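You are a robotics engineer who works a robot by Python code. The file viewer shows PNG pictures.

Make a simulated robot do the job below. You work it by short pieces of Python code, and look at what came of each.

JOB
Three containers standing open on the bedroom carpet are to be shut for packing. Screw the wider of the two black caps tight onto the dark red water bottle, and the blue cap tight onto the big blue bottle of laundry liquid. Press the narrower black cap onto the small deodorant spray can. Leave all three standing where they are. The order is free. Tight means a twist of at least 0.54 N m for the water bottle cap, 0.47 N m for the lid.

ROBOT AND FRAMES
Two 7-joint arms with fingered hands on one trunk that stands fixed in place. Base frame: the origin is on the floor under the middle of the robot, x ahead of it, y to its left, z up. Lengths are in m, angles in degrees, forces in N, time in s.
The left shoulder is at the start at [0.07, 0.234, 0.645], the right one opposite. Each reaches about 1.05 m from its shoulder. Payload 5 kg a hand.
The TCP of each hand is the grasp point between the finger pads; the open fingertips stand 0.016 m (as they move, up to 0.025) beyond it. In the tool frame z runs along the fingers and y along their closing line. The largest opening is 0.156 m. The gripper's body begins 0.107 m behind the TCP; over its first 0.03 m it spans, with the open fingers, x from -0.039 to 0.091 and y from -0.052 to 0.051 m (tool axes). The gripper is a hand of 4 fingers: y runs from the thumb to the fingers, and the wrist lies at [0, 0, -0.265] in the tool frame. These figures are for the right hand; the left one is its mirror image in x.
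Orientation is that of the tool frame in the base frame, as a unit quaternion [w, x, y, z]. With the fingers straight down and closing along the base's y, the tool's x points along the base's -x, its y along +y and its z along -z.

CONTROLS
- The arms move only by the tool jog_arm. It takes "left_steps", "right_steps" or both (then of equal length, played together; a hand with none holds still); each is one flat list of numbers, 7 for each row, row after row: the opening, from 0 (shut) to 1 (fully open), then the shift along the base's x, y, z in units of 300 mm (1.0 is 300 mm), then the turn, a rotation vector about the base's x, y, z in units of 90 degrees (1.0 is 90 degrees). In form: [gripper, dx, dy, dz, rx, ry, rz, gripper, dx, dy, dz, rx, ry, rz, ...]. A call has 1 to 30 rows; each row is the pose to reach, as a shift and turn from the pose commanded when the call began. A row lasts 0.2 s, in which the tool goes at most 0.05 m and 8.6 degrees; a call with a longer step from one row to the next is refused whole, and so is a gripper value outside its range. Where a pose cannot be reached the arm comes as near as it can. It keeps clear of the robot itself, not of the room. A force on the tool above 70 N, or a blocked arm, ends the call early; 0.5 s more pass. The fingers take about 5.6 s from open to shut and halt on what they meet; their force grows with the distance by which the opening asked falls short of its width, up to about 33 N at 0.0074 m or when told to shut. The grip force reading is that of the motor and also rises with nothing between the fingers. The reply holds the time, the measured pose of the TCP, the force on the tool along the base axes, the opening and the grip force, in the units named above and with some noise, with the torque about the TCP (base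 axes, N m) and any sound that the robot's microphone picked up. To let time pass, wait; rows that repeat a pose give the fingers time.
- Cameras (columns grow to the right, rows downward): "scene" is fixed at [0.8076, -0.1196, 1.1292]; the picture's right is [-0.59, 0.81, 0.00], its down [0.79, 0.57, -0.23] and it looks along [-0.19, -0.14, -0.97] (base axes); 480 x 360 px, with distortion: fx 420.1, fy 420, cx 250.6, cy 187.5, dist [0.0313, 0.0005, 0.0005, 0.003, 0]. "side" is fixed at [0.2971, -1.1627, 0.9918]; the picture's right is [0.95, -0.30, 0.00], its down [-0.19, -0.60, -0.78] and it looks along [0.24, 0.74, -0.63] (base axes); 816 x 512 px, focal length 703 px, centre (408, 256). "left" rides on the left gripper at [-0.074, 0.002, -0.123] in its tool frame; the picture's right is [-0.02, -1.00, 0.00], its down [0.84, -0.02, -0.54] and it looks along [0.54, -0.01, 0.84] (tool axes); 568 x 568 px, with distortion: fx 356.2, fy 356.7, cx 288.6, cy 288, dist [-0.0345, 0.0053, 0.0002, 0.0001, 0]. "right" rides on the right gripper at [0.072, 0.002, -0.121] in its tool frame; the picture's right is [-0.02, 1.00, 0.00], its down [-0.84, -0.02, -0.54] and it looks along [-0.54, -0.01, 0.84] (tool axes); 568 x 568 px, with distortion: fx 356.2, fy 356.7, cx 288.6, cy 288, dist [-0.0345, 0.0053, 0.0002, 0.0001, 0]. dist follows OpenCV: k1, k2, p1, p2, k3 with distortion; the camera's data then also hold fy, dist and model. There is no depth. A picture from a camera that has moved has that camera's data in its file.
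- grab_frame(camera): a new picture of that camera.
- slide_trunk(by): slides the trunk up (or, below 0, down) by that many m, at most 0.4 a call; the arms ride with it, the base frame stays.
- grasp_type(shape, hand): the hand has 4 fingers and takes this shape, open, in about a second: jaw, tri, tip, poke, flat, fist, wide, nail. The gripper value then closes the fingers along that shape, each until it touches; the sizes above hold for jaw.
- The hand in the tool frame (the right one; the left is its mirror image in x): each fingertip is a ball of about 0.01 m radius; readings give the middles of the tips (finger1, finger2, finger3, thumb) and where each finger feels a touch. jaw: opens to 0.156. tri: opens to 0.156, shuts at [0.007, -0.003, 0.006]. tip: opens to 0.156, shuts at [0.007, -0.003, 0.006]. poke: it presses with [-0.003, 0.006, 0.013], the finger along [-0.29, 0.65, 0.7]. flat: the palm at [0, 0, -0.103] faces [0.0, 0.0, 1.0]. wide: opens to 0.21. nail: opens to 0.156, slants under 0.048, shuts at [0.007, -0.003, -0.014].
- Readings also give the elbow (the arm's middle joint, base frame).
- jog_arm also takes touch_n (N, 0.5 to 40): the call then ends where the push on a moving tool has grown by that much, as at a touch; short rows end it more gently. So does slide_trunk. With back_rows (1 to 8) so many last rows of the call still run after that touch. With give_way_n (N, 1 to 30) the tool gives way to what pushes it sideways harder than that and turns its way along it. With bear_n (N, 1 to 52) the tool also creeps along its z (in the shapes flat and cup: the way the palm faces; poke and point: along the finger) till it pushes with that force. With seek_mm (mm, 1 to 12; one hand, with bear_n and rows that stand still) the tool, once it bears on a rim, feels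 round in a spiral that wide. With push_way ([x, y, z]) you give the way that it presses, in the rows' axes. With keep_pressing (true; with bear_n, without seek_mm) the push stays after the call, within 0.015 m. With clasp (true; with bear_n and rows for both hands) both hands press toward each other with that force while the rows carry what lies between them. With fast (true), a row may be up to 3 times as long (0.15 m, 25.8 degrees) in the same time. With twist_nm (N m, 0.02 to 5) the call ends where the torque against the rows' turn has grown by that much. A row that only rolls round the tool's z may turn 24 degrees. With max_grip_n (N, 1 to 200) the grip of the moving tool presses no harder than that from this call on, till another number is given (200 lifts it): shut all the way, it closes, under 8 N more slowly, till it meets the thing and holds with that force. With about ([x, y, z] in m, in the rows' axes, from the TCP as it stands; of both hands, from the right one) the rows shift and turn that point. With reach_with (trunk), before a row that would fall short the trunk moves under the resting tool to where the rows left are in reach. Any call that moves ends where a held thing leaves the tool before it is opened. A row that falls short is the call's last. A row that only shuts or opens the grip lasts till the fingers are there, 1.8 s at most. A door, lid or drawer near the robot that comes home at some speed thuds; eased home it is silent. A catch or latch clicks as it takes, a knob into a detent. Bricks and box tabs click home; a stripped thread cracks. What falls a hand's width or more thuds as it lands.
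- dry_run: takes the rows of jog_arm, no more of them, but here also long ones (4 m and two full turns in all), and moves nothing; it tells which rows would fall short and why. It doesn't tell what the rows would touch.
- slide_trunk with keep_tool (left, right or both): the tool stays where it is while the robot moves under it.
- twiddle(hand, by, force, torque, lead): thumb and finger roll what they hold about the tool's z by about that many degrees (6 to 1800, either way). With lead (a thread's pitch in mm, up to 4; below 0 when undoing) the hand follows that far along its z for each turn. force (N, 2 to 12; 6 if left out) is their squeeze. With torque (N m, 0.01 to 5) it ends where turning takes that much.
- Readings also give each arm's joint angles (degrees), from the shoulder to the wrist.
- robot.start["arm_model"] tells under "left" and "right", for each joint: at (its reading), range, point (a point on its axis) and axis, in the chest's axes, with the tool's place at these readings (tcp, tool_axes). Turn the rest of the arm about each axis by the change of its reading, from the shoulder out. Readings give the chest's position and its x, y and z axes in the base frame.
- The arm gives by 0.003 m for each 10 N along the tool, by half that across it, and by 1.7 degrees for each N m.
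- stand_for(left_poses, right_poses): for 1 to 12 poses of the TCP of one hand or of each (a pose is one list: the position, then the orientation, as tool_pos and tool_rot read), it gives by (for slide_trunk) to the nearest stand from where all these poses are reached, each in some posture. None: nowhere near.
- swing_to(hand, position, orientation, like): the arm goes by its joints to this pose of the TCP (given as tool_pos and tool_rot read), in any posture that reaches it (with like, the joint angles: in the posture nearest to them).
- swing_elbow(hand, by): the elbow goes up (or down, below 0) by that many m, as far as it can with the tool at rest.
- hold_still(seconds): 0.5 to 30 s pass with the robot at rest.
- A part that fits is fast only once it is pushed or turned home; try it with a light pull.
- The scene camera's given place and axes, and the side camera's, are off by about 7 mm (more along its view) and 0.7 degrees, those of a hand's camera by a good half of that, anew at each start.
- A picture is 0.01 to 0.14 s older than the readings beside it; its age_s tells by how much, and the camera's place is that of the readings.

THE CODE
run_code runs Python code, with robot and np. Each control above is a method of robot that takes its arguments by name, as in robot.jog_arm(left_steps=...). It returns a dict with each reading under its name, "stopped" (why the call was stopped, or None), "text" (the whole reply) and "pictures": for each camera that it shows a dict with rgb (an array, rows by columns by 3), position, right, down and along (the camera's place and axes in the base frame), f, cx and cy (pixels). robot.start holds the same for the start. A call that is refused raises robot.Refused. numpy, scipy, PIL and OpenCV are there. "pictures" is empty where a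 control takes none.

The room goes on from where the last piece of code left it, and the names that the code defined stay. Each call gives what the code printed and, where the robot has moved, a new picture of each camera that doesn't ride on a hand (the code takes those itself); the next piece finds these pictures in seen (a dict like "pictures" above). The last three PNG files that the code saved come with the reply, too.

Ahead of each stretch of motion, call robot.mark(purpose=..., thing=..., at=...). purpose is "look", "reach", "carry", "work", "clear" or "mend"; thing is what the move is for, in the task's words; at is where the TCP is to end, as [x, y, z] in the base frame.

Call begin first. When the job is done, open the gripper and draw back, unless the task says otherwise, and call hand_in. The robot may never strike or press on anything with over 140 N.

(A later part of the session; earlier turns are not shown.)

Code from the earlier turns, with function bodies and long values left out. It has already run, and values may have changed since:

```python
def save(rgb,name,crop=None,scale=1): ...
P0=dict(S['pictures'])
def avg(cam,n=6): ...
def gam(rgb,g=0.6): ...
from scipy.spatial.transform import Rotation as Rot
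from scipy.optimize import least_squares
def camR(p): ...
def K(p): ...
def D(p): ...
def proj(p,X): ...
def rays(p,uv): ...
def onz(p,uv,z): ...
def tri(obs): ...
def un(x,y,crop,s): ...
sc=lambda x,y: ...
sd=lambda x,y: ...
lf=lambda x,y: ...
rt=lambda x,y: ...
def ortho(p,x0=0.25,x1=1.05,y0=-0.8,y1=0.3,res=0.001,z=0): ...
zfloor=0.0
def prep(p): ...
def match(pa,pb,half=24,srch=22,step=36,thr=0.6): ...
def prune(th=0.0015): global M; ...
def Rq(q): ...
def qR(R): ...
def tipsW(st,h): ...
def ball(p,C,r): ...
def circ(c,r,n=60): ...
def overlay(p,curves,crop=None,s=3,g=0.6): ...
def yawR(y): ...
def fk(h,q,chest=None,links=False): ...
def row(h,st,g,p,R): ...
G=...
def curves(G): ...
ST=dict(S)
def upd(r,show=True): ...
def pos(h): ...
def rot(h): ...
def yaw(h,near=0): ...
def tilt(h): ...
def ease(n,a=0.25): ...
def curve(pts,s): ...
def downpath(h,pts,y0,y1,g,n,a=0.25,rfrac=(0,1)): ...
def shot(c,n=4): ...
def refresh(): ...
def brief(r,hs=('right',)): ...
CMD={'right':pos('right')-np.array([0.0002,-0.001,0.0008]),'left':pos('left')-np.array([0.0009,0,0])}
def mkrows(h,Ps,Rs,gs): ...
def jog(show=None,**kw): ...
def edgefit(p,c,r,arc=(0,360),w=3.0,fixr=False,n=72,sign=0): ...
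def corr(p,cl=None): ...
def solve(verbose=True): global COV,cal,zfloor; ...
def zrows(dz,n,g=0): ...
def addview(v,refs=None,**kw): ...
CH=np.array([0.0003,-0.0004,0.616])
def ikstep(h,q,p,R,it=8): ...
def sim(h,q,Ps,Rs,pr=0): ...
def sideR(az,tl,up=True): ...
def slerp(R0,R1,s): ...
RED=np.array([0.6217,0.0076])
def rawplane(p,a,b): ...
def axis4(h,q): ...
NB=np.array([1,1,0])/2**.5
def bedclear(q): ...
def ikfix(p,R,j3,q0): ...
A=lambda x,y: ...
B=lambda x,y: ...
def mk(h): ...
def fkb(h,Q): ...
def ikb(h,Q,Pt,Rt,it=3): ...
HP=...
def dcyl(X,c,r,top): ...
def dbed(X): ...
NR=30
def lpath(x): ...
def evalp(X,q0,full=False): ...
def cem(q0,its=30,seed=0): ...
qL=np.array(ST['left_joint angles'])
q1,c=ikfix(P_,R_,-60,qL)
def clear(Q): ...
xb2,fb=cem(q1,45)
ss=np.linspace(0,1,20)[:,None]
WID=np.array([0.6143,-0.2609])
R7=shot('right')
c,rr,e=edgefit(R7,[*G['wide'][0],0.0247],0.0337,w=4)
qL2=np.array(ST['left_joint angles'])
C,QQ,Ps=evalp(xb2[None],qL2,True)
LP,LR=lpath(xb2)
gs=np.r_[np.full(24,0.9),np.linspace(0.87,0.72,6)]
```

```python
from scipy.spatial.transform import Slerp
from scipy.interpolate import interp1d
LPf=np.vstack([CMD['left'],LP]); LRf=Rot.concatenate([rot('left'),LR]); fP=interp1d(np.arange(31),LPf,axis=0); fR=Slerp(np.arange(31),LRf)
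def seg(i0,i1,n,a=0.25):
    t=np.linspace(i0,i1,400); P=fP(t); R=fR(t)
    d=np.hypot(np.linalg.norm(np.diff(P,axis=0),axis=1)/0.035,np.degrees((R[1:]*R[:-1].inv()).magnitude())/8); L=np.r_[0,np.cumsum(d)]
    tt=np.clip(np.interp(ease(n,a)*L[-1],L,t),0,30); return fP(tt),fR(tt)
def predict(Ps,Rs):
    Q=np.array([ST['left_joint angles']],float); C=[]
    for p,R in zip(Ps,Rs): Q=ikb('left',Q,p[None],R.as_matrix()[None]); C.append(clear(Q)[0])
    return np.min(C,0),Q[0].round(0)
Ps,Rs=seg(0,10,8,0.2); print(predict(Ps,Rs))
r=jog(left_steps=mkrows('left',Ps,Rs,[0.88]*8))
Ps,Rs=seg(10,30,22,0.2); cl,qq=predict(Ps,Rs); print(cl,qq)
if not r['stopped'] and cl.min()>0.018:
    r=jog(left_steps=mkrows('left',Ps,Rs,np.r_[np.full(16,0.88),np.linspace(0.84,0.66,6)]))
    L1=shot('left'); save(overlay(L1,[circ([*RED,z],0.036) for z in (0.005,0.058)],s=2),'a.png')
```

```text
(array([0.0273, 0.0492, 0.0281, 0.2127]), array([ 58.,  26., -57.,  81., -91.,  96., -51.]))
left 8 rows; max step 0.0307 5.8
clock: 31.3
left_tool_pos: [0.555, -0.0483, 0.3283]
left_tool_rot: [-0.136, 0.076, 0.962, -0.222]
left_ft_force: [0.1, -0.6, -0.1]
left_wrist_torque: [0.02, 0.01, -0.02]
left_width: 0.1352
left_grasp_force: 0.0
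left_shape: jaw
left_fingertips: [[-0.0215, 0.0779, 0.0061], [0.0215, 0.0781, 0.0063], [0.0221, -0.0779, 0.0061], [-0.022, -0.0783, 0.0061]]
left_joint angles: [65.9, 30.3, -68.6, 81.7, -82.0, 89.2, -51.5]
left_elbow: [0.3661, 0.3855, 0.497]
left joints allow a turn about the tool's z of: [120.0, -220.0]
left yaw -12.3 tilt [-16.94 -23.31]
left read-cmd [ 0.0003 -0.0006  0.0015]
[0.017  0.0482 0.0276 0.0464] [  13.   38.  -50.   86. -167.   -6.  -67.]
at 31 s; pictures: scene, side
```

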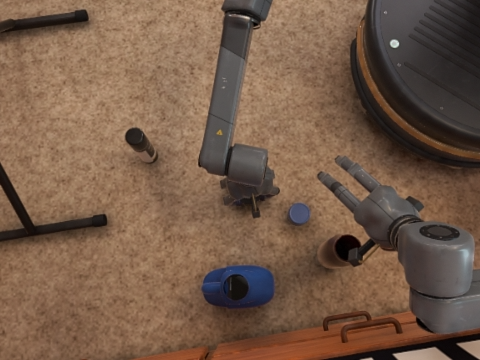

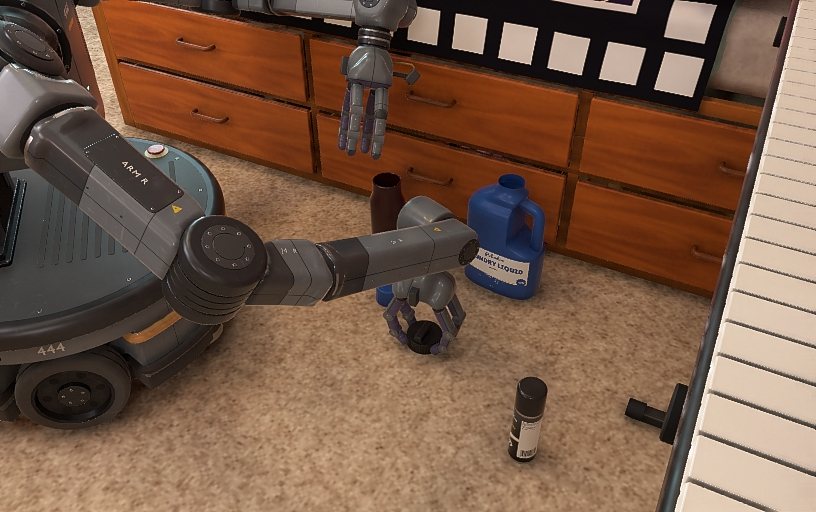

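```python
qn=np.array(ST['left_joint angles']); P_,R_=fk('left',qn,CH)
def predict(Ps,Rs,q=None):
    Q=np.array([ST['left_joint angles'] if q is None else q],float); C=[]
    for p,R in zip(Ps,Rs): Q=ikb('left',Q,p[None],R.as_matrix()[None]); C.append(clear(Q)[0])
    return np.min(C,0),Q[0].round(0)
for j3 in (-80,-68,-60,-50,-40):
    q,c=ikfix(P_,R_,j3,qn); print(q.round(0),fk('left',q,CH,True)[2][3].round(3),clear(q[None]).round(3),predict(Ps,Rs,q))
for i in (3,5,7,9,11,13):
    print(i,[(j3,float(clear(ikfix(Ps[i],Rs[i],j3,qn)[0][None])[0,0].round(3))) for j3 in(-80,-70,-60,-50)])
```

```text
[ 74.  32. -80.  82. -74.  83. -53.] [0.373 0.395 0.535] [[0.013 0.052 0.029 0.231]] (array([0.008 , 0.0482, 0.0276, 0.0464]), array([  11.,   38.,  -47.,   89., -183.,   -4.,  -53.]))
[ 65.  30. -68.  82. -82.  90. -51.] [0.366 0.383 0.495] [[0.019 0.052 0.029 0.231]] (array([0.0171, 0.0482, 0.0276, 0.0464]), array([  13.,   38.,  -50.,   86., -166.,   -6.,  -68.]))
[ 60.  28. -60.  82. -89.  94. -51.] [0.359 0.372 0.468] [[0.028 0.052 0.029 0.226]] (array([0.0225, 0.0482, 0.0276, 0.0464]), array([  15.,   39.,  -54.,   84., -153.,   -8.,  -79.]))
[ 53.  24. -50.  82. -97. 100. -51.] [0.35  0.351 0.436] [[0.037 0.052 0.029 0.188]] (array([0.0363, 0.0482, 0.0276, 0.0464]), array([  20.,   40.,  -62.,   82., -135.,  -13.,  -93.]))
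[  47.   18.  -40.   82. -106.  107.  -53.] [0.338 0.324 0.404] [[0.059 0.052 0.029 0.146]] (array([0.043 , 0.0482, 0.0276, 0.0464]), array([  28.,   42.,  -75.,   80., -117.,  -19., -104.]))
3 [(-80, 0.009), (-70, 0.017), (-60, 0.023), (-50, 0.039)]
5 [(-80, 0.009), (-70, 0.017), (-60, 0.025), (-50, 0.036)]
7 [(-80, 0.014), (-70, 0.019), (-60, 0.034), (-50, 0.041)]
9 [(-80, 0.021), (-70, 0.028), (-60, 0.043), (-50, 0.053)]
11 [(-80, 0.026), (-70, 0.037), (-60, 0.052), (-50, 0.065)]
13 [(-80, 0.03), (-70, 0.04), (-60, 0.059), (-50, 0.073)]
at 31 s; pictures: none, as the robot has not moved
```

```python
upd(robot.swing_elbow(hand='left',by=-0.065),False); print(ST['left_joint angles'])
rows=mkrows('left',Ps,Rs,np.r_[np.full(16,0.88),np.linspace(0.84,0.66,6)])
d=robot.dry_run(left_steps=rows)['text']; print(d)
if d.startswith('every'):
    r=jog(left_steps=rows)
    L1=shot('left'); save(overlay(L1,[circ([*RED,z],0.036) for z in (0.005,0.058)],s=2),'a.png')
    print(clear(np.array([ST['left_joint angles']])))
```

```text
[53.0, 23.4, -49.5, 81.7, -97.1, 100.3, -51.4]
left 22 rows; max step 0.0309 6.9
every row is in reach
left fingertips at the last pose, as now bent (base frame): [[0.681, 0.061, 0.078], [0.671, 0.068, 0.035], [0.571, -0.051, 0.035], [0.581, -0.06, 0.077]]
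clock: 37.5
left_tool_pos: [0.62, 0.0076, 0.0567]
left_tool_rot: [0.565, 0.273, 0.75, -0.207]
left_ft_force: [0.3, -0.6, 0.0]
left_wrist_torque: [0.01, 0.01, 0.0]
left_width: 0.0979
left_grasp_force: 0.1
left_shape: jaw
left_fingertips: [[-0.0216, 0.0585, 0.0063], [0.0226, 0.0589, 0.006], [0.0217, -0.0586, 0.0057], [-0.0222, -0.0597, 0.0065]]
left_joint angles: [20.1, 40.6, -62.4, 81.6, -135.1, -12.9, -92.5]
left_elbow: [0.1826, 0.4417, 0.3535]
left joints allow a turn about the tool's z of: [100.0, -280.0]
left yaw 320.3 tilt [ 42.12 -35.5 ]
left read-cmd [-0.0017 -0.     -0.0013]
[[0.0589 0.0487 0.0321 0.071 ]]
at 37 s; pictures: scene, side, a.png
```

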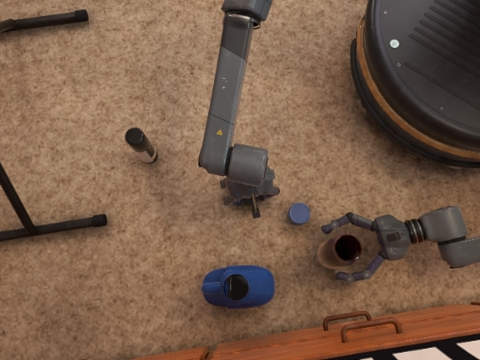

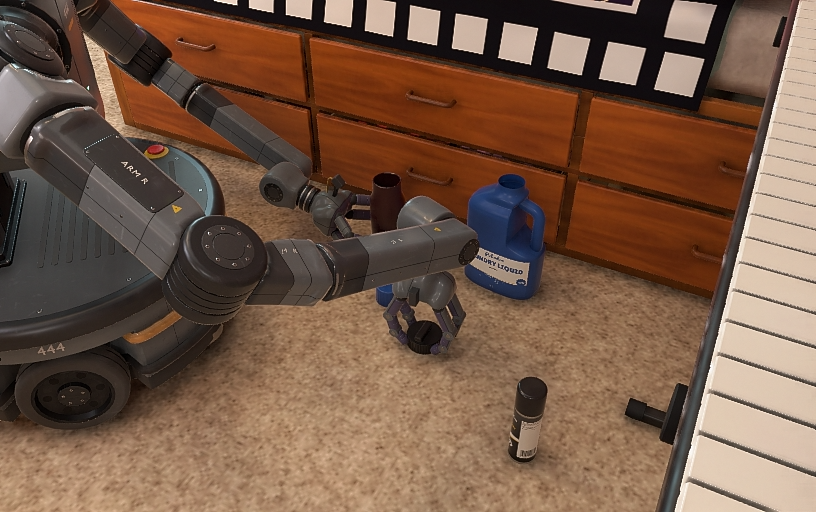

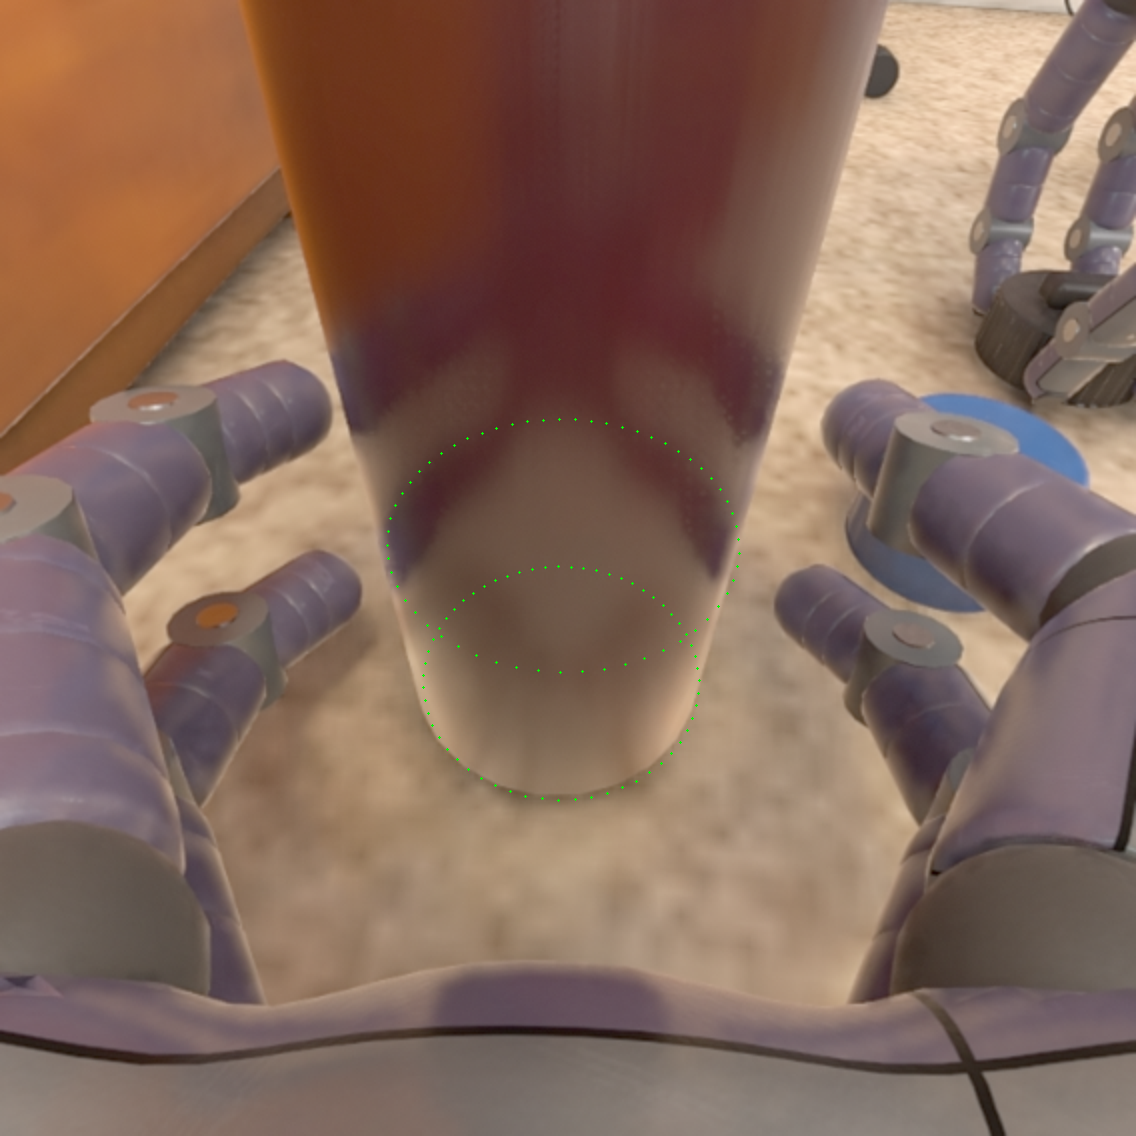

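```python
Rl=rot('left'); hz=Rl.apply([0,0,1]); hz[2]=0; hz/=np.linalg.norm(hz)
d=(0.0022*Rl.apply([0,1,0])-0.002*hz)/0.3
r=jog(left_steps=[0.58,*d,0,0,0, 0,*d,0,0,0],max_grip_n=33)
robot.mark(purpose='carry',thing='wider black cap to the water bottle',at=[*RED,0.21])
rows=downpath('right',[[*WID,0.15],[0.616,-0.17,0.29],[RED[0],RED[1]-0.02,0.28]],228,303,0,16)
s=ease(16); o=sim('right',ST['right_joint angles'],curve([pos('right'),[*WID,0.15],[0.616,-0.17,0.29],[*RED,0.28],[*RED,0.21]],s),[yawR(228+75*t) for t in s],4)
d=robot.dry_run(right_steps=rows)['text']; print(d)
```

```text
clock: 39.8
left_tool_pos: [0.6208, 0.0098, 0.0571]
left_tool_rot: [0.565, 0.273, 0.751, -0.206]
left_ft_force: [-0.3, -0.6, 1.1]
left_wrist_torque: [0.06, -0.01, 0.02]
left_width: 0.063
left_grasp_force: 33.2
left_shape: jaw
left_fingertips: [[-0.0218, 0.0396, 0.0072], [0.0222, 0.0408, 0.0056], [0.0222, -0.0417, 0.0061], [-0.0222, -0.0412, 0.0048]]
left_touch: [[-0.0221, 0.0336, 0.0053], [0.0218, 0.0334, 0.0056], [0.0215, -0.0336, 0.0059], [-0.022, -0.0355, 0.006]]
left_joint angles: [20.3, 41.0, -62.7, 81.6, -135.1, -13.0, -92.2]
left_elbow: [0.1827, 0.4428, 0.3553]
left joints allow a turn about the tool's z of: [100.0, -280.0]
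left yaw 320.2 tilt [ 42.17 -35.4 ]
left read-cmd [-0.0008 -0.0008 -0.0009]
right 16 rows; max step 0.0357 6.3
3 [  49.   50.  -65.   81. -114.   79. -122.] elb [ 0.269 -0.483  0.464] bed 0.753 wr [ 0.614 -0.256  0.368] err 0.0
7 [  60.   48.  -64.   90. -109.   93. -138.] elb [ 0.302 -0.474  0.502] bed 0.723 wr [ 0.616 -0.189  0.515] err 0.0
11 [  67.   29.  -68.   83. -111.   97. -152.] elb [ 0.372 -0.376  0.5  ] bed 0.604 wr [ 0.62  -0.034  0.54 ] err 0.0
15 [  65.   23.  -72.   76. -114.   91. -163.] elb [ 0.378 -0.34   0.48 ] bed 0.574 wr [0.622 0.008 0.475] err 0.0
every row is in reach
right fingertips at the last pose, as now bent (base frame): [[0.639, 0.024, 0.274], [0.662, -0.013, 0.274], [0.608, -0.048, 0.274], [0.582, -0.012, 0.274]]
at 40 s; pictures: scene, side
```

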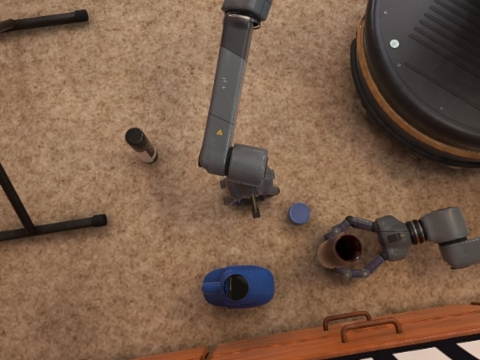

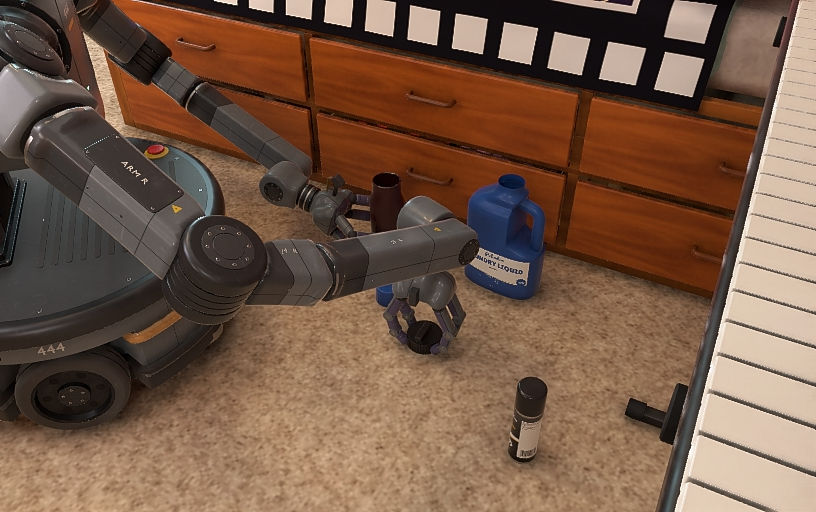

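```python
Sc=shot('scene'); Sd=shot('side')
for a,b in((P0['scene'],Sc),(P0['side'],Sd)):
    print([edgefit(p,[*RED,0.2035],0.028,w=2.5,sign=1)[:2] for p in(a,b)])
rows=downpath('right',[[*WID,0.15],[0.618,-0.17,0.28],[RED[0]+0.004,RED[1]-0.02,0.268]],228,303,0,16)
r=jog(right_steps=rows)
R8=shot('right'); save(overlay(R8,curves({'r':G['red']})+[circ(pos('right')+[0,0,dz],0.0337) for dz in(-0.0206,0.0041)],s=2),'a.png')
print(edgefit(R8,[*RED,0.2035],0.029,arc=(20,220),w=4))
c,rr,e=edgefit(R8,pos('right')+[0,0,0.0041],0.0337,w=3); print(c,rr,e,rot('right').inv().apply(c-pos('right')))
```

```text
[(array([0.6217, 0.0079, 0.2035]), np.float64(0.028994234958265776)), (array([0.6211, 0.0088, 0.2035]), np.float64(0.028762926162796916))]
[(array([0.6214, 0.0086, 0.2035]), np.float64(0.026903125528866284)), (array([0.6201, 0.0091, 0.2035]), np.float64(0.02695485091256267))]
right 16 rows; max step 0.0351 6.3
clock: 43.5
right_tool_pos: [0.6254, -0.0109, 0.2664]
right_tool_rot: [-0.001, 0.477, 0.879, 0.0]
right_ft_force: [-0.3, 0.3, -0.1]
right_wrist_torque: [-0.02, -0.02, 0.01]
right_width: 0.0472
right_grasp_force: 24.9
right_shape: jaw
right_fingertips: [[0.0222, 0.0339, 0.0058], [-0.0216, 0.0331, 0.0056], [-0.0217, -0.031, 0.006], [0.0225, -0.0336, 0.0062]]
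right_touch: [[0.0187, 0.0295, 0.0062], [-0.0178, 0.0293, 0.0061], [-0.0181, -0.0258, 0.0062], [0.0176, -0.0278, 0.0059]]
right_joint angles: [67.6, 25.4, -69.9, 79.3, -111.7, 95.6, -163.6]
right_elbow: [0.3788, -0.3571, 0.5006]
right joints allow a turn about the tool's z of: [350.0, -10.0]
right yaw 303.0 tilt [-0.1   0.05]
right read-cmd [-0.0003  0.0015 -0.0016]
(array([0.6219, 0.009 , 0.2035]), np.float64(0.029619677179231325), np.float64(9.342115011973066e-05))
[ 0.626  -0.0105  0.2705] 0.03347171447354762 0.00014955039960748429 [ 0.      0.0007 -0.0041]
at 43 s; pictures: scene, side, a.png
```

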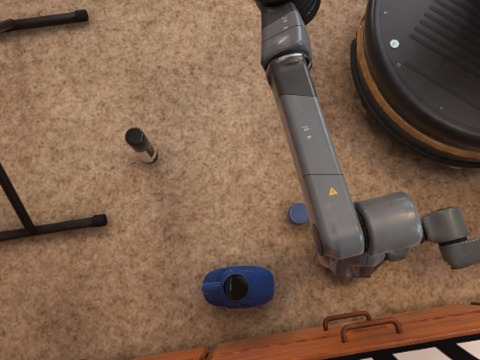

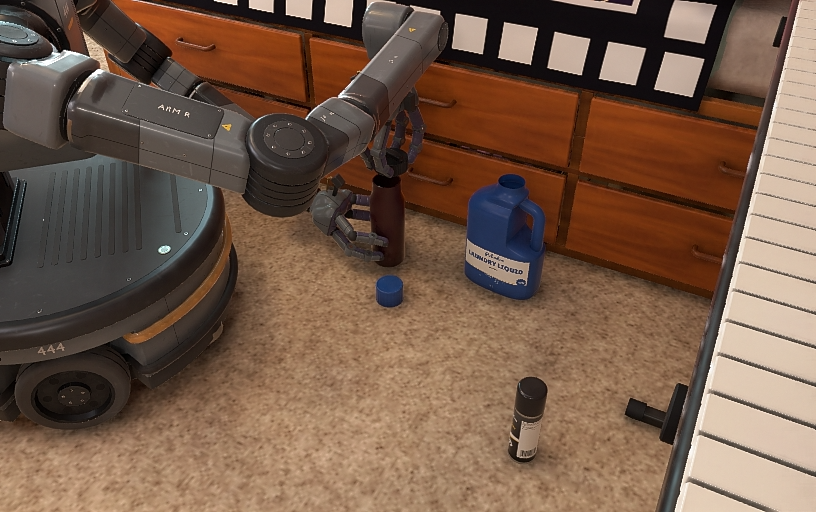

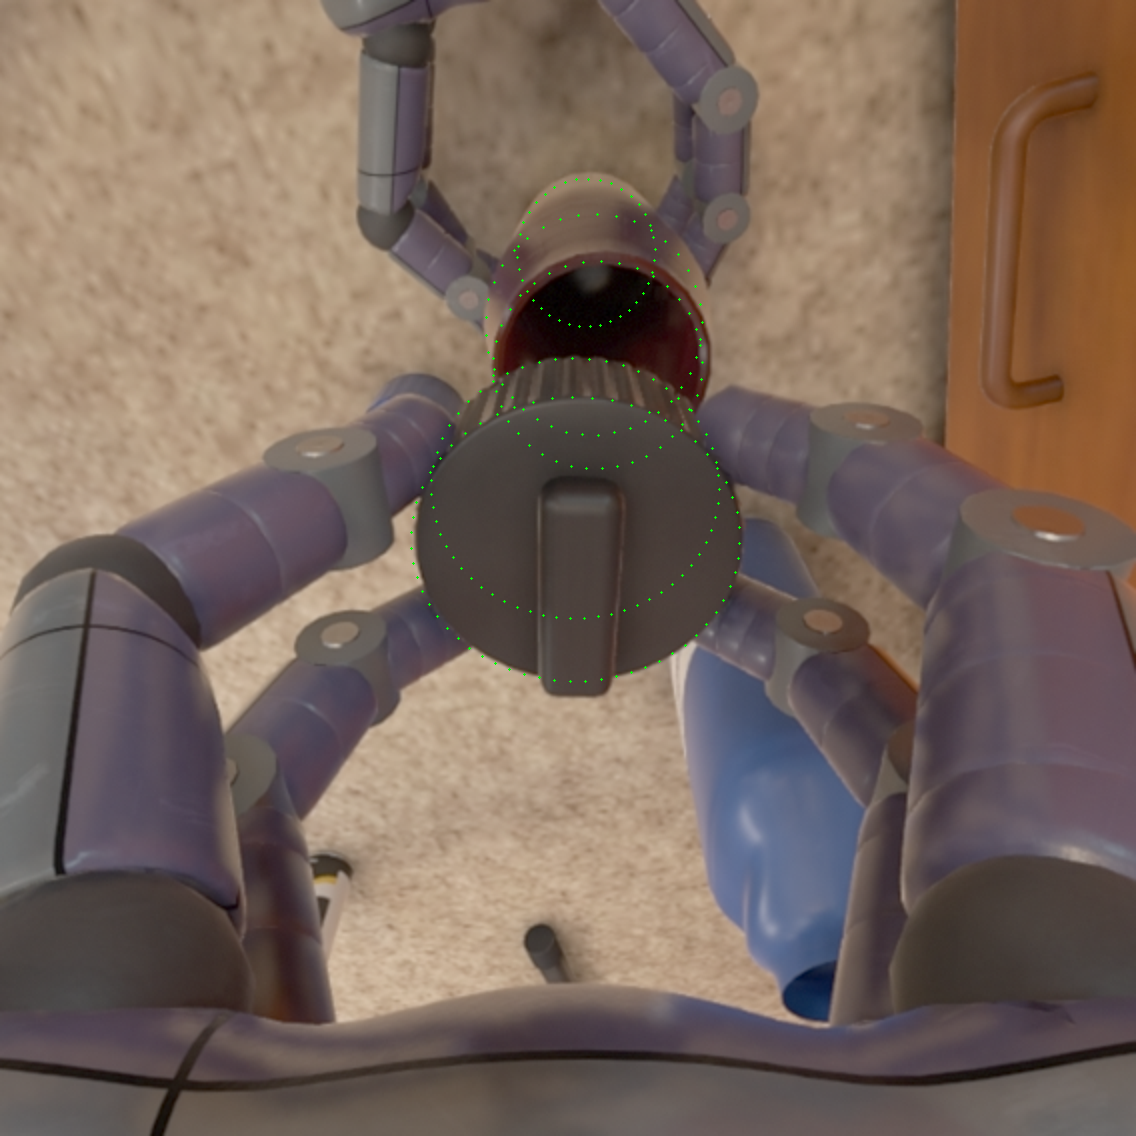

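```python
tg=np.array([0.6213,0.0081])
r=jog(right_steps=downpath('right',[[*tg,0.258],[*tg,0.231]],303,303,0,5,a=0.35))
R9=shot('right'); Sd=shot('side')
save(np.hstack([overlay(R9,[circ([0.6219,0.009,0.2035],0.0296)],(190,110,390,360),s=4),overlay(Sd,[],(340,130,440,230),s=10)]),'a.png')
if np.linalg.norm(pos('right')[:2]-[0.6213,0.0086])<0.002:
    r=jog(right_steps=zrows(-0.03,9),touch_n=3,show=('left','right'))
    R9=shot('right'); Sd=shot('side')
    save(np.hstack([overlay(R9,[],(190,110,390,360),s=4),overlay(Sd,[],(340,130,440,230),s=10)]),'b.png')
```

```text
right 5 rows; max step 0.013 0.1
clock: 45.0
right_tool_pos: [0.6204, 0.0077, 0.2305]
right_tool_rot: [-0.001, 0.477, 0.879, 0.0]
right_ft_force: [0.1, -0.3, 0.0]
right_wrist_torque: [0.02, -0.02, 0.01]
right_width: 0.0472
right_grasp_force: 25.6
right_shape: jaw
right_fingertips: [[0.0222, 0.0339, 0.0058], [-0.0216, 0.0331, 0.0056], [-0.0217, -0.031, 0.006], [0.0225, -0.0336, 0.0062]]
right_touch: [[0.019, 0.0285, 0.0055], [-0.0179, 0.0279, 0.006], [-0.0178, -0.0258, 0.0056], [0.0179, -0.0285, 0.0067]]
right_joint angles: [65.2, 22.7, -70.9, 77.3, -114.1, 93.2, -162.8]
right_elbow: [0.3768, -0.3419, 0.4826]
right joints allow a turn about the tool's z of: [350.0, -10.0]
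right yaw 303.0 tilt [-0.1   0.05]
right read-cmd [-0.0009 -0.0004 -0.0005]
clock: 46.2
left_tool_pos: [0.6208, 0.0099, 0.057]
left_tool_rot: [0.565, 0.274, 0.75, -0.207]
left_ft_force: [0.4, 0.0, -0.4]
left_wrist_torque: [0.02, 0.01, 0.03]
left_width: 0.063
left_grasp_force: 33.2
left_shape: jaw
left_fingertips: [[-0.0218, 0.0396, 0.0072], [0.0222, 0.0408, 0.0056], [0.0222, -0.0417, 0.0061], [-0.0222, -0.0412, 0.0048]]
left_touch: [[-0.0223, 0.0335, 0.0062], [0.0223, 0.0335, 0.0066], [0.0218, -0.0341, 0.0053], [-0.0218, -0.0351, 0.0064]]
left_joint angles: [20.2, 41.0, -62.6, 81.8, -135.0, -12.9, -92.3]
left_elbow: [0.1839, 0.4437, 0.3564]
right_tool_pos: [0.62, 0.0092, 0.224]
right_tool_rot: [-0.001, 0.477, 0.879, -0.001]
right_ft_force: [-0.5, -0.6, 1.0]
right_wrist_torque: [-0.03, 0.0, -0.03]
right_width: 0.0472
right_grasp_force: 24.4
right_shape: jaw
right_fingertips: [[0.0222, 0.0339, 0.0058], [-0.0216, 0.0331, 0.0056], [-0.0217, -0.031, 0.006], [0.0225, -0.0336, 0.0062]]
right_touch: [[0.0187, 0.0291, 0.0064], [-0.0178, 0.0292, 0.0049], [-0.0176, -0.0263, 0.0063], [0.0175, -0.0278, 0.0057]]
right_joint angles: [64.9, 22.5, -71.2, 77.0, -114.3, 92.7, -162.8]
right_elbow: [0.3801, -0.339, 0.4844]
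right joints allow a turn about the tool's z of: [350.0, -10.0]
stopped in row 4 (right hand): the force on the tool changed by as much as was asked; the commanded pose now lies on the row's line, as far along as the tool got
left yaw 320.0 tilt [ 42.07 -35.54]
right yaw 303.0 tilt [-0.16 -0.05]
at 46 s; pictures: scene, side, a.png, b.png
```

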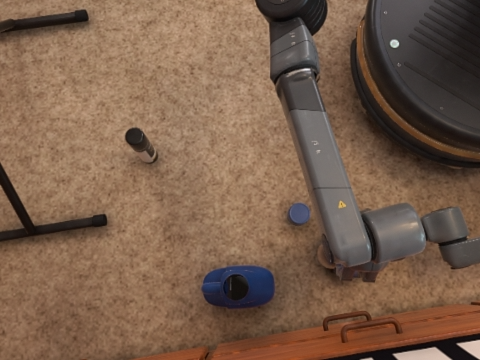

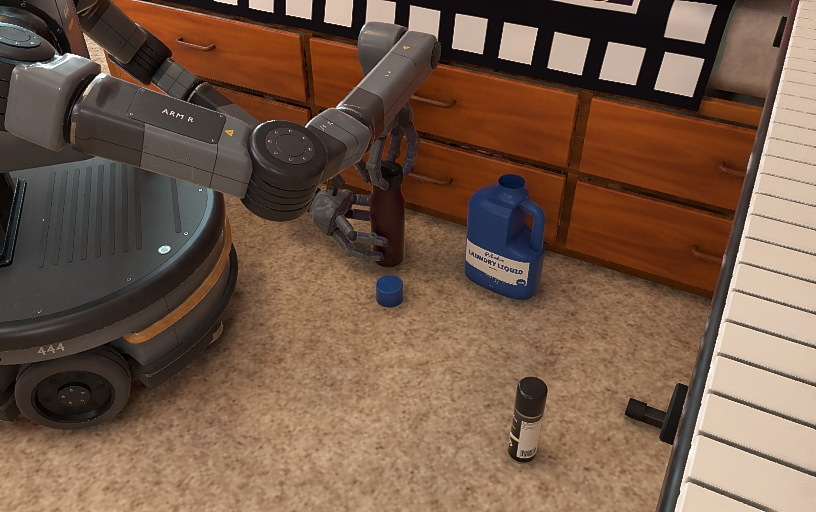

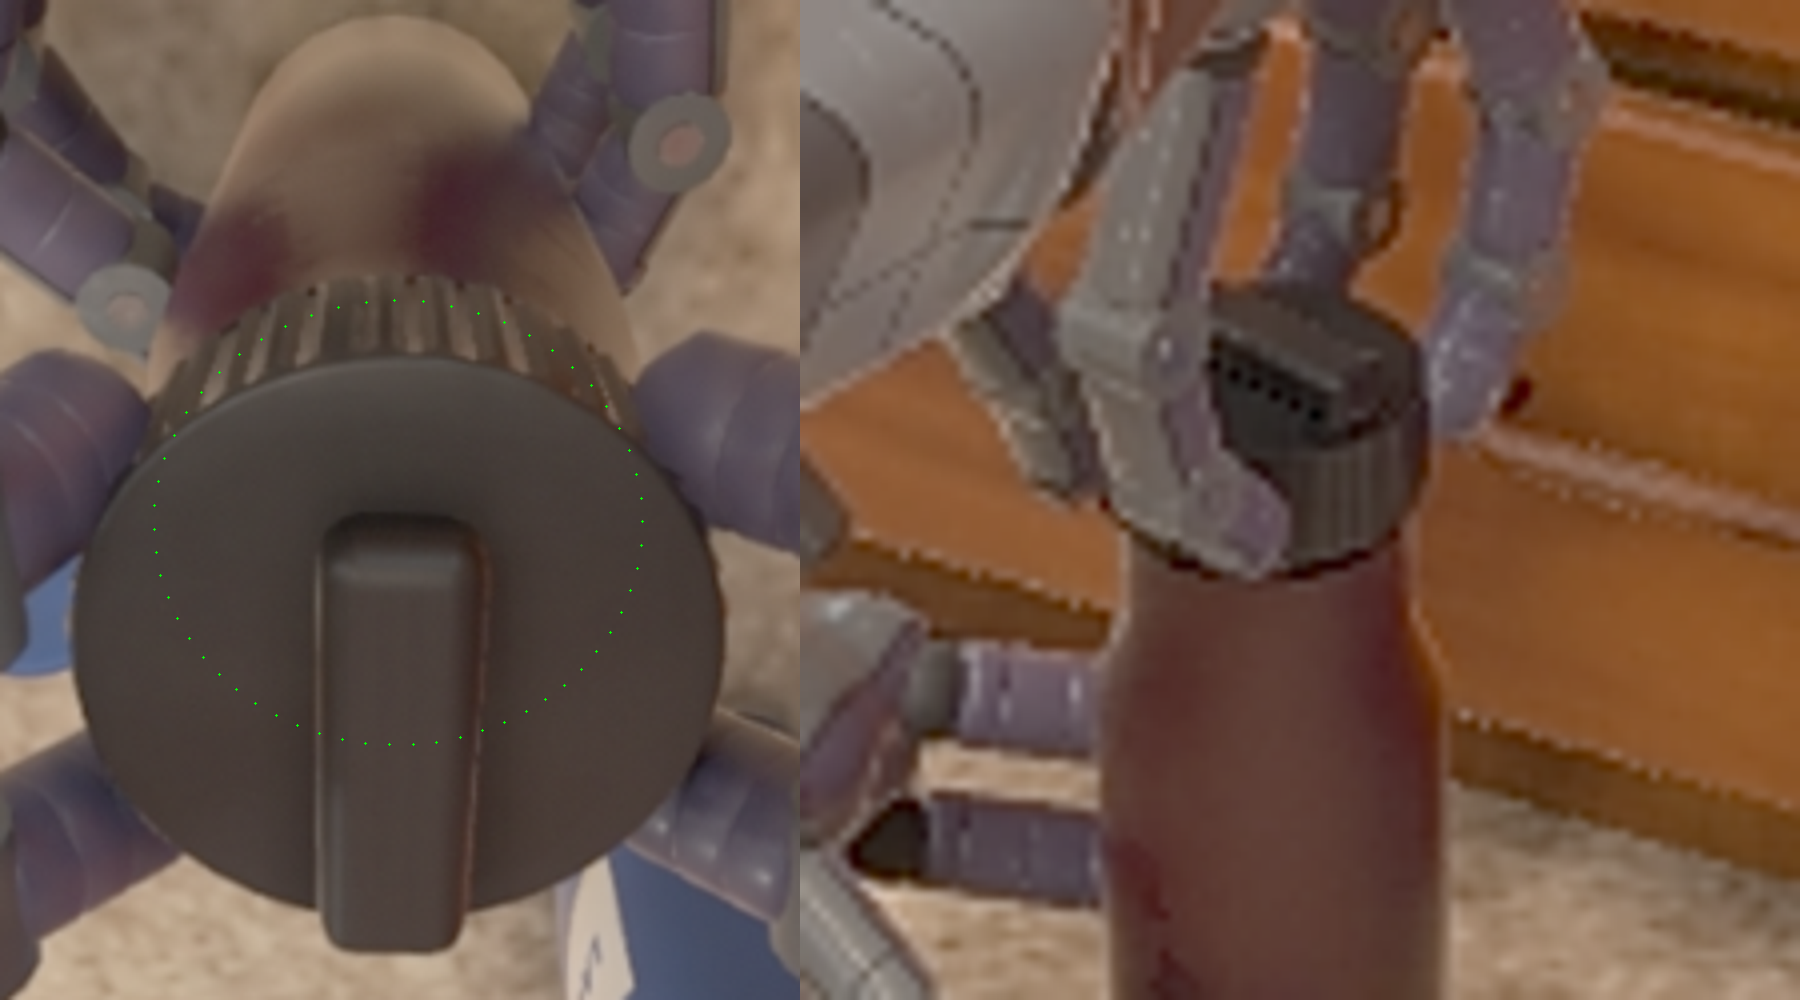

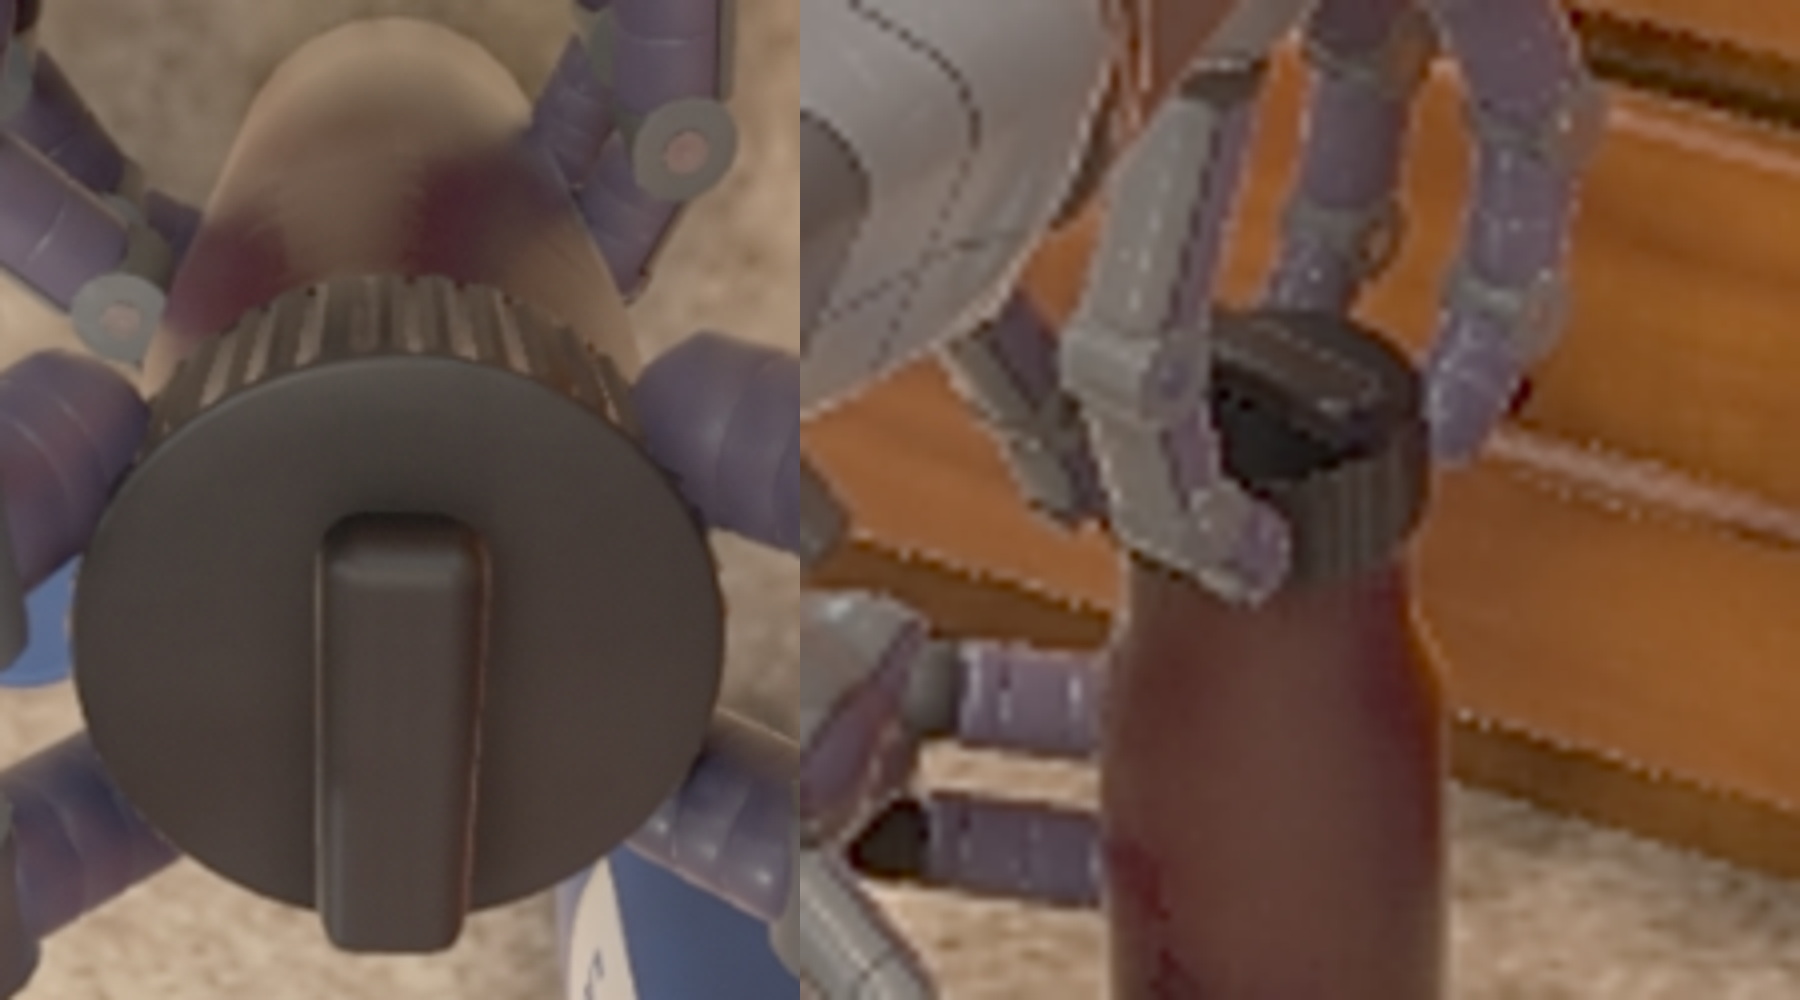

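```python
def locate(v,refs=None,**kw):
    v['dv']=np.zeros(6)
    for rep in range(2):
        ms=[x for x in (match(p,v,**{**dict(half=16,srch=8,step=14),**kw}) for p in (refs or [P0['side'],P0['left'],P0['scene']])) if x]
        def f(x):
            v['dv']=x
            return np.r_[np.concatenate([(onz(corr(a),ua,zfloor)-onz(corr(v),ub,zfloor))[:,:2].ravel() for a,_,ua,ub in ms])/0.0005,x/np.r_[[np.radians(0.1)]*3,[0.001]*3]]
        s=least_squares(f,v['dv'],loss='cauchy',x_scale=0.001); v['dv']=s.x
    print('dv',np.degrees(s.x[:3]).round(2),(camR(v)@s.x[3:]*1000).round(1),np.median(abs(s.fun)).round(2))
locate(R8); locate(R9)
print('mouth',edgefit(R8,[*RED,0.2033],0.029,arc=(20,220),w=4))
print('cap',edgefit(R9,[*pos('right')[:2],0.2033+0.0252],0.0336,w=3))
print(edgefit(R9,[*pos('right')[:2],0.2033+0.0262],0.0336,w=3))
```

```text
side right 613 med shift [0.0007 0.0012] ncc 0.97
left right 196 med shift [0.0007 0.0011] ncc 0.99
scene right 753 med shift [0.0006 0.0012] ncc 0.98
side right 612 med shift [-0.  0.] ncc 0.98
left right 197 med shift [-0.     -0.0001] ncc 0.99
scene right 749 med shift [-0.  0.] ncc 0.99
dv [-0.04 -0.04 -0.05] [-0.6 -0.7 -0.3] 0.15
side right 528 med shift [ 0.0012 -0.0014] ncc 0.97
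left right 163 med shift [ 0.0011 -0.0006] ncc 0.98
scene right 535 med shift [ 0.0012 -0.0016] ncc 0.99
side right 525 med shift [-0.  0.] ncc 0.98
left right 163 med shift [ 0. -0.] ncc 0.99
scene right 532 med shift [ 0. -0.] ncc 0.99
dv [ 0.08  0.04 -0.03] [-1.   0.1  0.1] 0.14
mouth (array([0.6212, 0.0081, 0.2033]), np.float64(0.029586597786599576), np.float64(0.00011000172437815661))
cap (array([0.6207, 0.0094, 0.2285]), np.float64(0.03363496451257782), np.float64(0.0001552986870320336))
(array([0.6205, 0.0099, 0.2295]), np.float64(0.03336955115084043), np.float64(0.00016681637548755096))
at 46 s; pictures: none, as the robot has not moved
```

```python
d=np.array([0.0007,-0.0013,0])/0.3
r=jog(right_steps=[0,*(d/2),0,0,0]+[0,*d,0,0,0]*4,bear_n=6,show=('left','right'))
R9=shot('right'); Sd=shot('side'); locate(R9)
print('cap',edgefit(R9,[*pos('right')[:2],pos('right')[2]+0.0044],0.0336,w=3))
save(np.hstack([overlay(R9,[],(190,110,390,360),s=4),overlay(Sd,[],(340,130,440,230),s=10)]),'b.png')
```

```text
clock: 47.7
left_tool_pos: [0.6207, 0.0099, 0.0571]
left_tool_rot: [0.565, 0.274, 0.75, -0.207]
left_ft_force: [0.1, -0.5, 0.1]
left_mean force: [0.03, 0.07, 0.22]
left_wrist_torque: [0.02, 0.02, 0.02]
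left_width: 0.063
left_grasp_force: 33.2
left_shape: jaw
left_fingertips: [[-0.0218, 0.0396, 0.0072], [0.0222, 0.0408, 0.0056], [0.0222, -0.0417, 0.0061], [-0.0222, -0.0412, 0.0048]]
left_touch: [[-0.022, 0.0338, 0.0063], [0.0223, 0.0336, 0.0061], [0.0227, -0.0347, 0.0052], [-0.0217, -0.0352, 0.0061]]
left_joint angles: [20.2, 41.0, -62.6, 81.8, -135.0, -12.9, -92.3]
left_elbow: [0.1839, 0.4437, 0.3564]
right_tool_pos: [0.622, 0.007, 0.2135]
right_tool_rot: [-0.001, 0.479, 0.878, -0.001]
right_ft_force: [0.3, -0.4, 0.4]
right_mean force: [0.0, -0.13, -0.31]
right_wrist_torque: [-0.01, 0.01, 0.01]
right_width: 0.0472
right_grasp_force: 25.3
right_shape: jaw
right_fingertips: [[0.0222, 0.0339, 0.0058], [-0.0216, 0.0331, 0.0056], [-0.0217, -0.031, 0.006], [0.0225, -0.0336, 0.0062]]
right_touch: [[0.0184, 0.0288, 0.0059], [-0.0183, 0.0293, 0.0062], [-0.0177, -0.0265, 0.0061], [0.0181, -0.0278, 0.0056]]
right_joint angles: [64.3, 22.6, -71.6, 76.3, -114.6, 91.6, -163.3]
right_elbow: [0.3785, -0.3394, 0.4807]
right joints allow a turn about the tool's z of: [350.0, -10.0]
left yaw 320.0 tilt [ 42.07 -35.54]
right yaw 302.8 tilt [-0.16 -0.05]
side right 489 med shift [0.001  0.0006] ncc 0.98
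left right 147 med shift [0.0008 0.0003] ncc 0.99
scene right 493 med shift [0.0011 0.0006] ncc 0.99
side right 486 med shift [0. 0.] ncc 0.98
left right 147 med shift [-0. -0.] ncc 0.99
scene right 492 med shift [ 0. -0.] ncc 0.99
dv [ 0.05 -0.04  0.09] [-0.3 -0.5  0.6] 0.13
cap (array([0.6218, 0.0079, 0.2179]), np.float64(0.03345877926856988), np.float64(0.00015672944041924403))
at 48 s; pictures: scene, side, b.png
```

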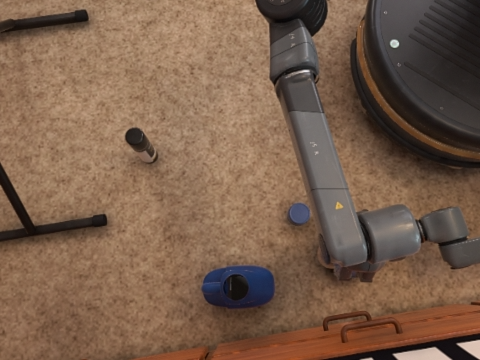

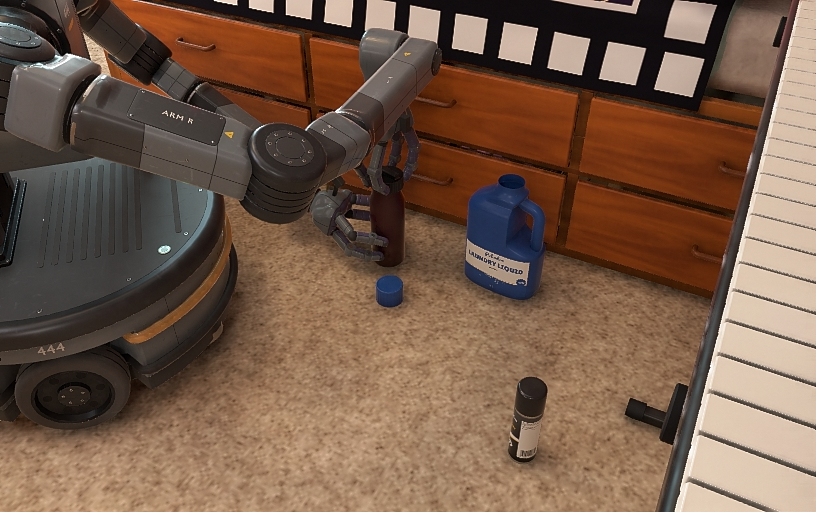

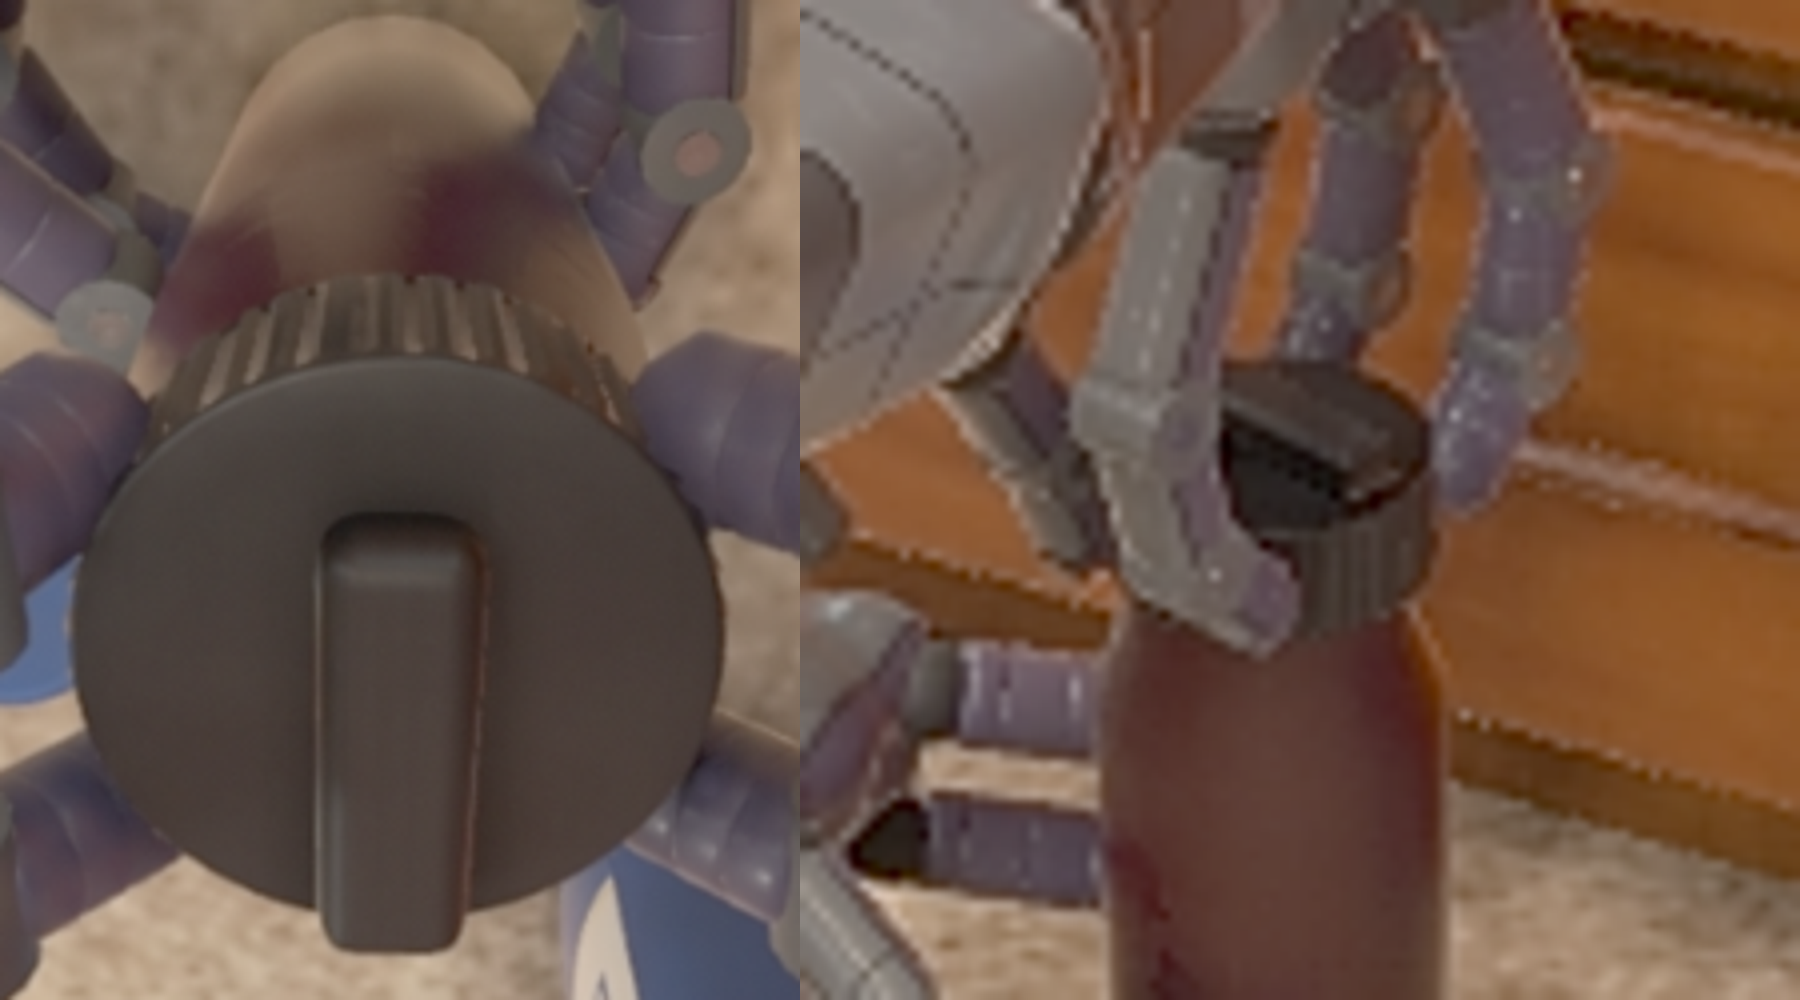

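```python
def turnrows(angs,g=0): return [float(v) for a in angs for v in (g,0,0,0,0,0,-a/90)]
robot.mark(purpose='work',thing='screw the wider black cap onto the water bottle',at=[0.6215,0.008,0.204])
angs=np.r_[0,0,np.cumsum([4,8]+[12]*26)]
print(robot.dry_run(right_steps=turnrows(angs))['text'])
r=jog(right_steps=turnrows(angs),bear_n=6,twist_nm=0.25,show=('left','right'))
R9=shot('right'); Sd=shot('side')
save(np.hstack([overlay(R9,[],(190,110,390,360),s=4),overlay(Sd,[],(340,130,440,230),s=10)]),'b.png')
```

```text
every row is in reach
right fingertips at the last pose, as now bent (base frame): [[0.614, 0.046, 0.207], [0.655, 0.03, 0.207], [0.632, -0.03, 0.207], [0.59, -0.016, 0.207]]
clock: 53.4
left_tool_pos: [0.6212, 0.01, 0.0571]
left_tool_rot: [0.565, 0.271, 0.752, -0.203]
left_ft_force: [0.7, 0.5, 0.6]
left_wrist_torque: [0.07, 0.03, 0.45]
left_width: 0.0631
left_grasp_force: 33.3
left_shape: jaw
left_fingertips: [[-0.022, 0.0407, 0.0043], [0.0222, 0.04, 0.005], [0.0222, -0.0417, 0.0061], [-0.0222, -0.0412, 0.0048]]
left_touch: [[-0.0225, 0.0337, 0.0047], [0.0226, 0.0329, 0.0047], [0.0216, -0.0344, 0.0062], [-0.0215, -0.0349, 0.0061]]
left_joint angles: [19.7, 40.8, -61.9, 81.8, -134.9, -12.7, -92.9]
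left_elbow: [0.1812, 0.4422, 0.3534]
right_tool_pos: [0.6234, 0.0083, 0.2014]
right_tool_rot: [0.0, -0.362, 0.932, 0.0]
right_ft_force: [0.4, 0.4, 0.9]
right_wrist_torque: [0.02, -0.03, -0.4]
right_width: 0.0473
right_grasp_force: 24.4
right_shape: jaw
right_fingertips: [[0.0222, 0.0339, 0.0058], [-0.0216, 0.0331, 0.0056], [-0.022, -0.0308, 0.0051], [0.0235, -0.0328, 0.0065]]
right_touch: [[0.0191, 0.029, 0.0056], [-0.0176, 0.0284, 0.0059], [-0.0194, -0.0263, 0.005], [0.0174, -0.0283, 0.0062]]
right_joint angles: [47.6, 15.2, -48.1, 77.7, -136.9, 102.4, 89.0]
right_elbow: [0.3431, -0.303, 0.398]
right joints allow a turn about the tool's z of: [90.0, -270.0]
stopped in row 27 (right hand): the torque grew by the amount asked; the commanded pose is now the measured one
left yaw 320.2 tilt [ 42.41 -35.06]
right yaw 42.5 tilt [0. 0.]
at 53 s; pictures: scene, side, b.png
```

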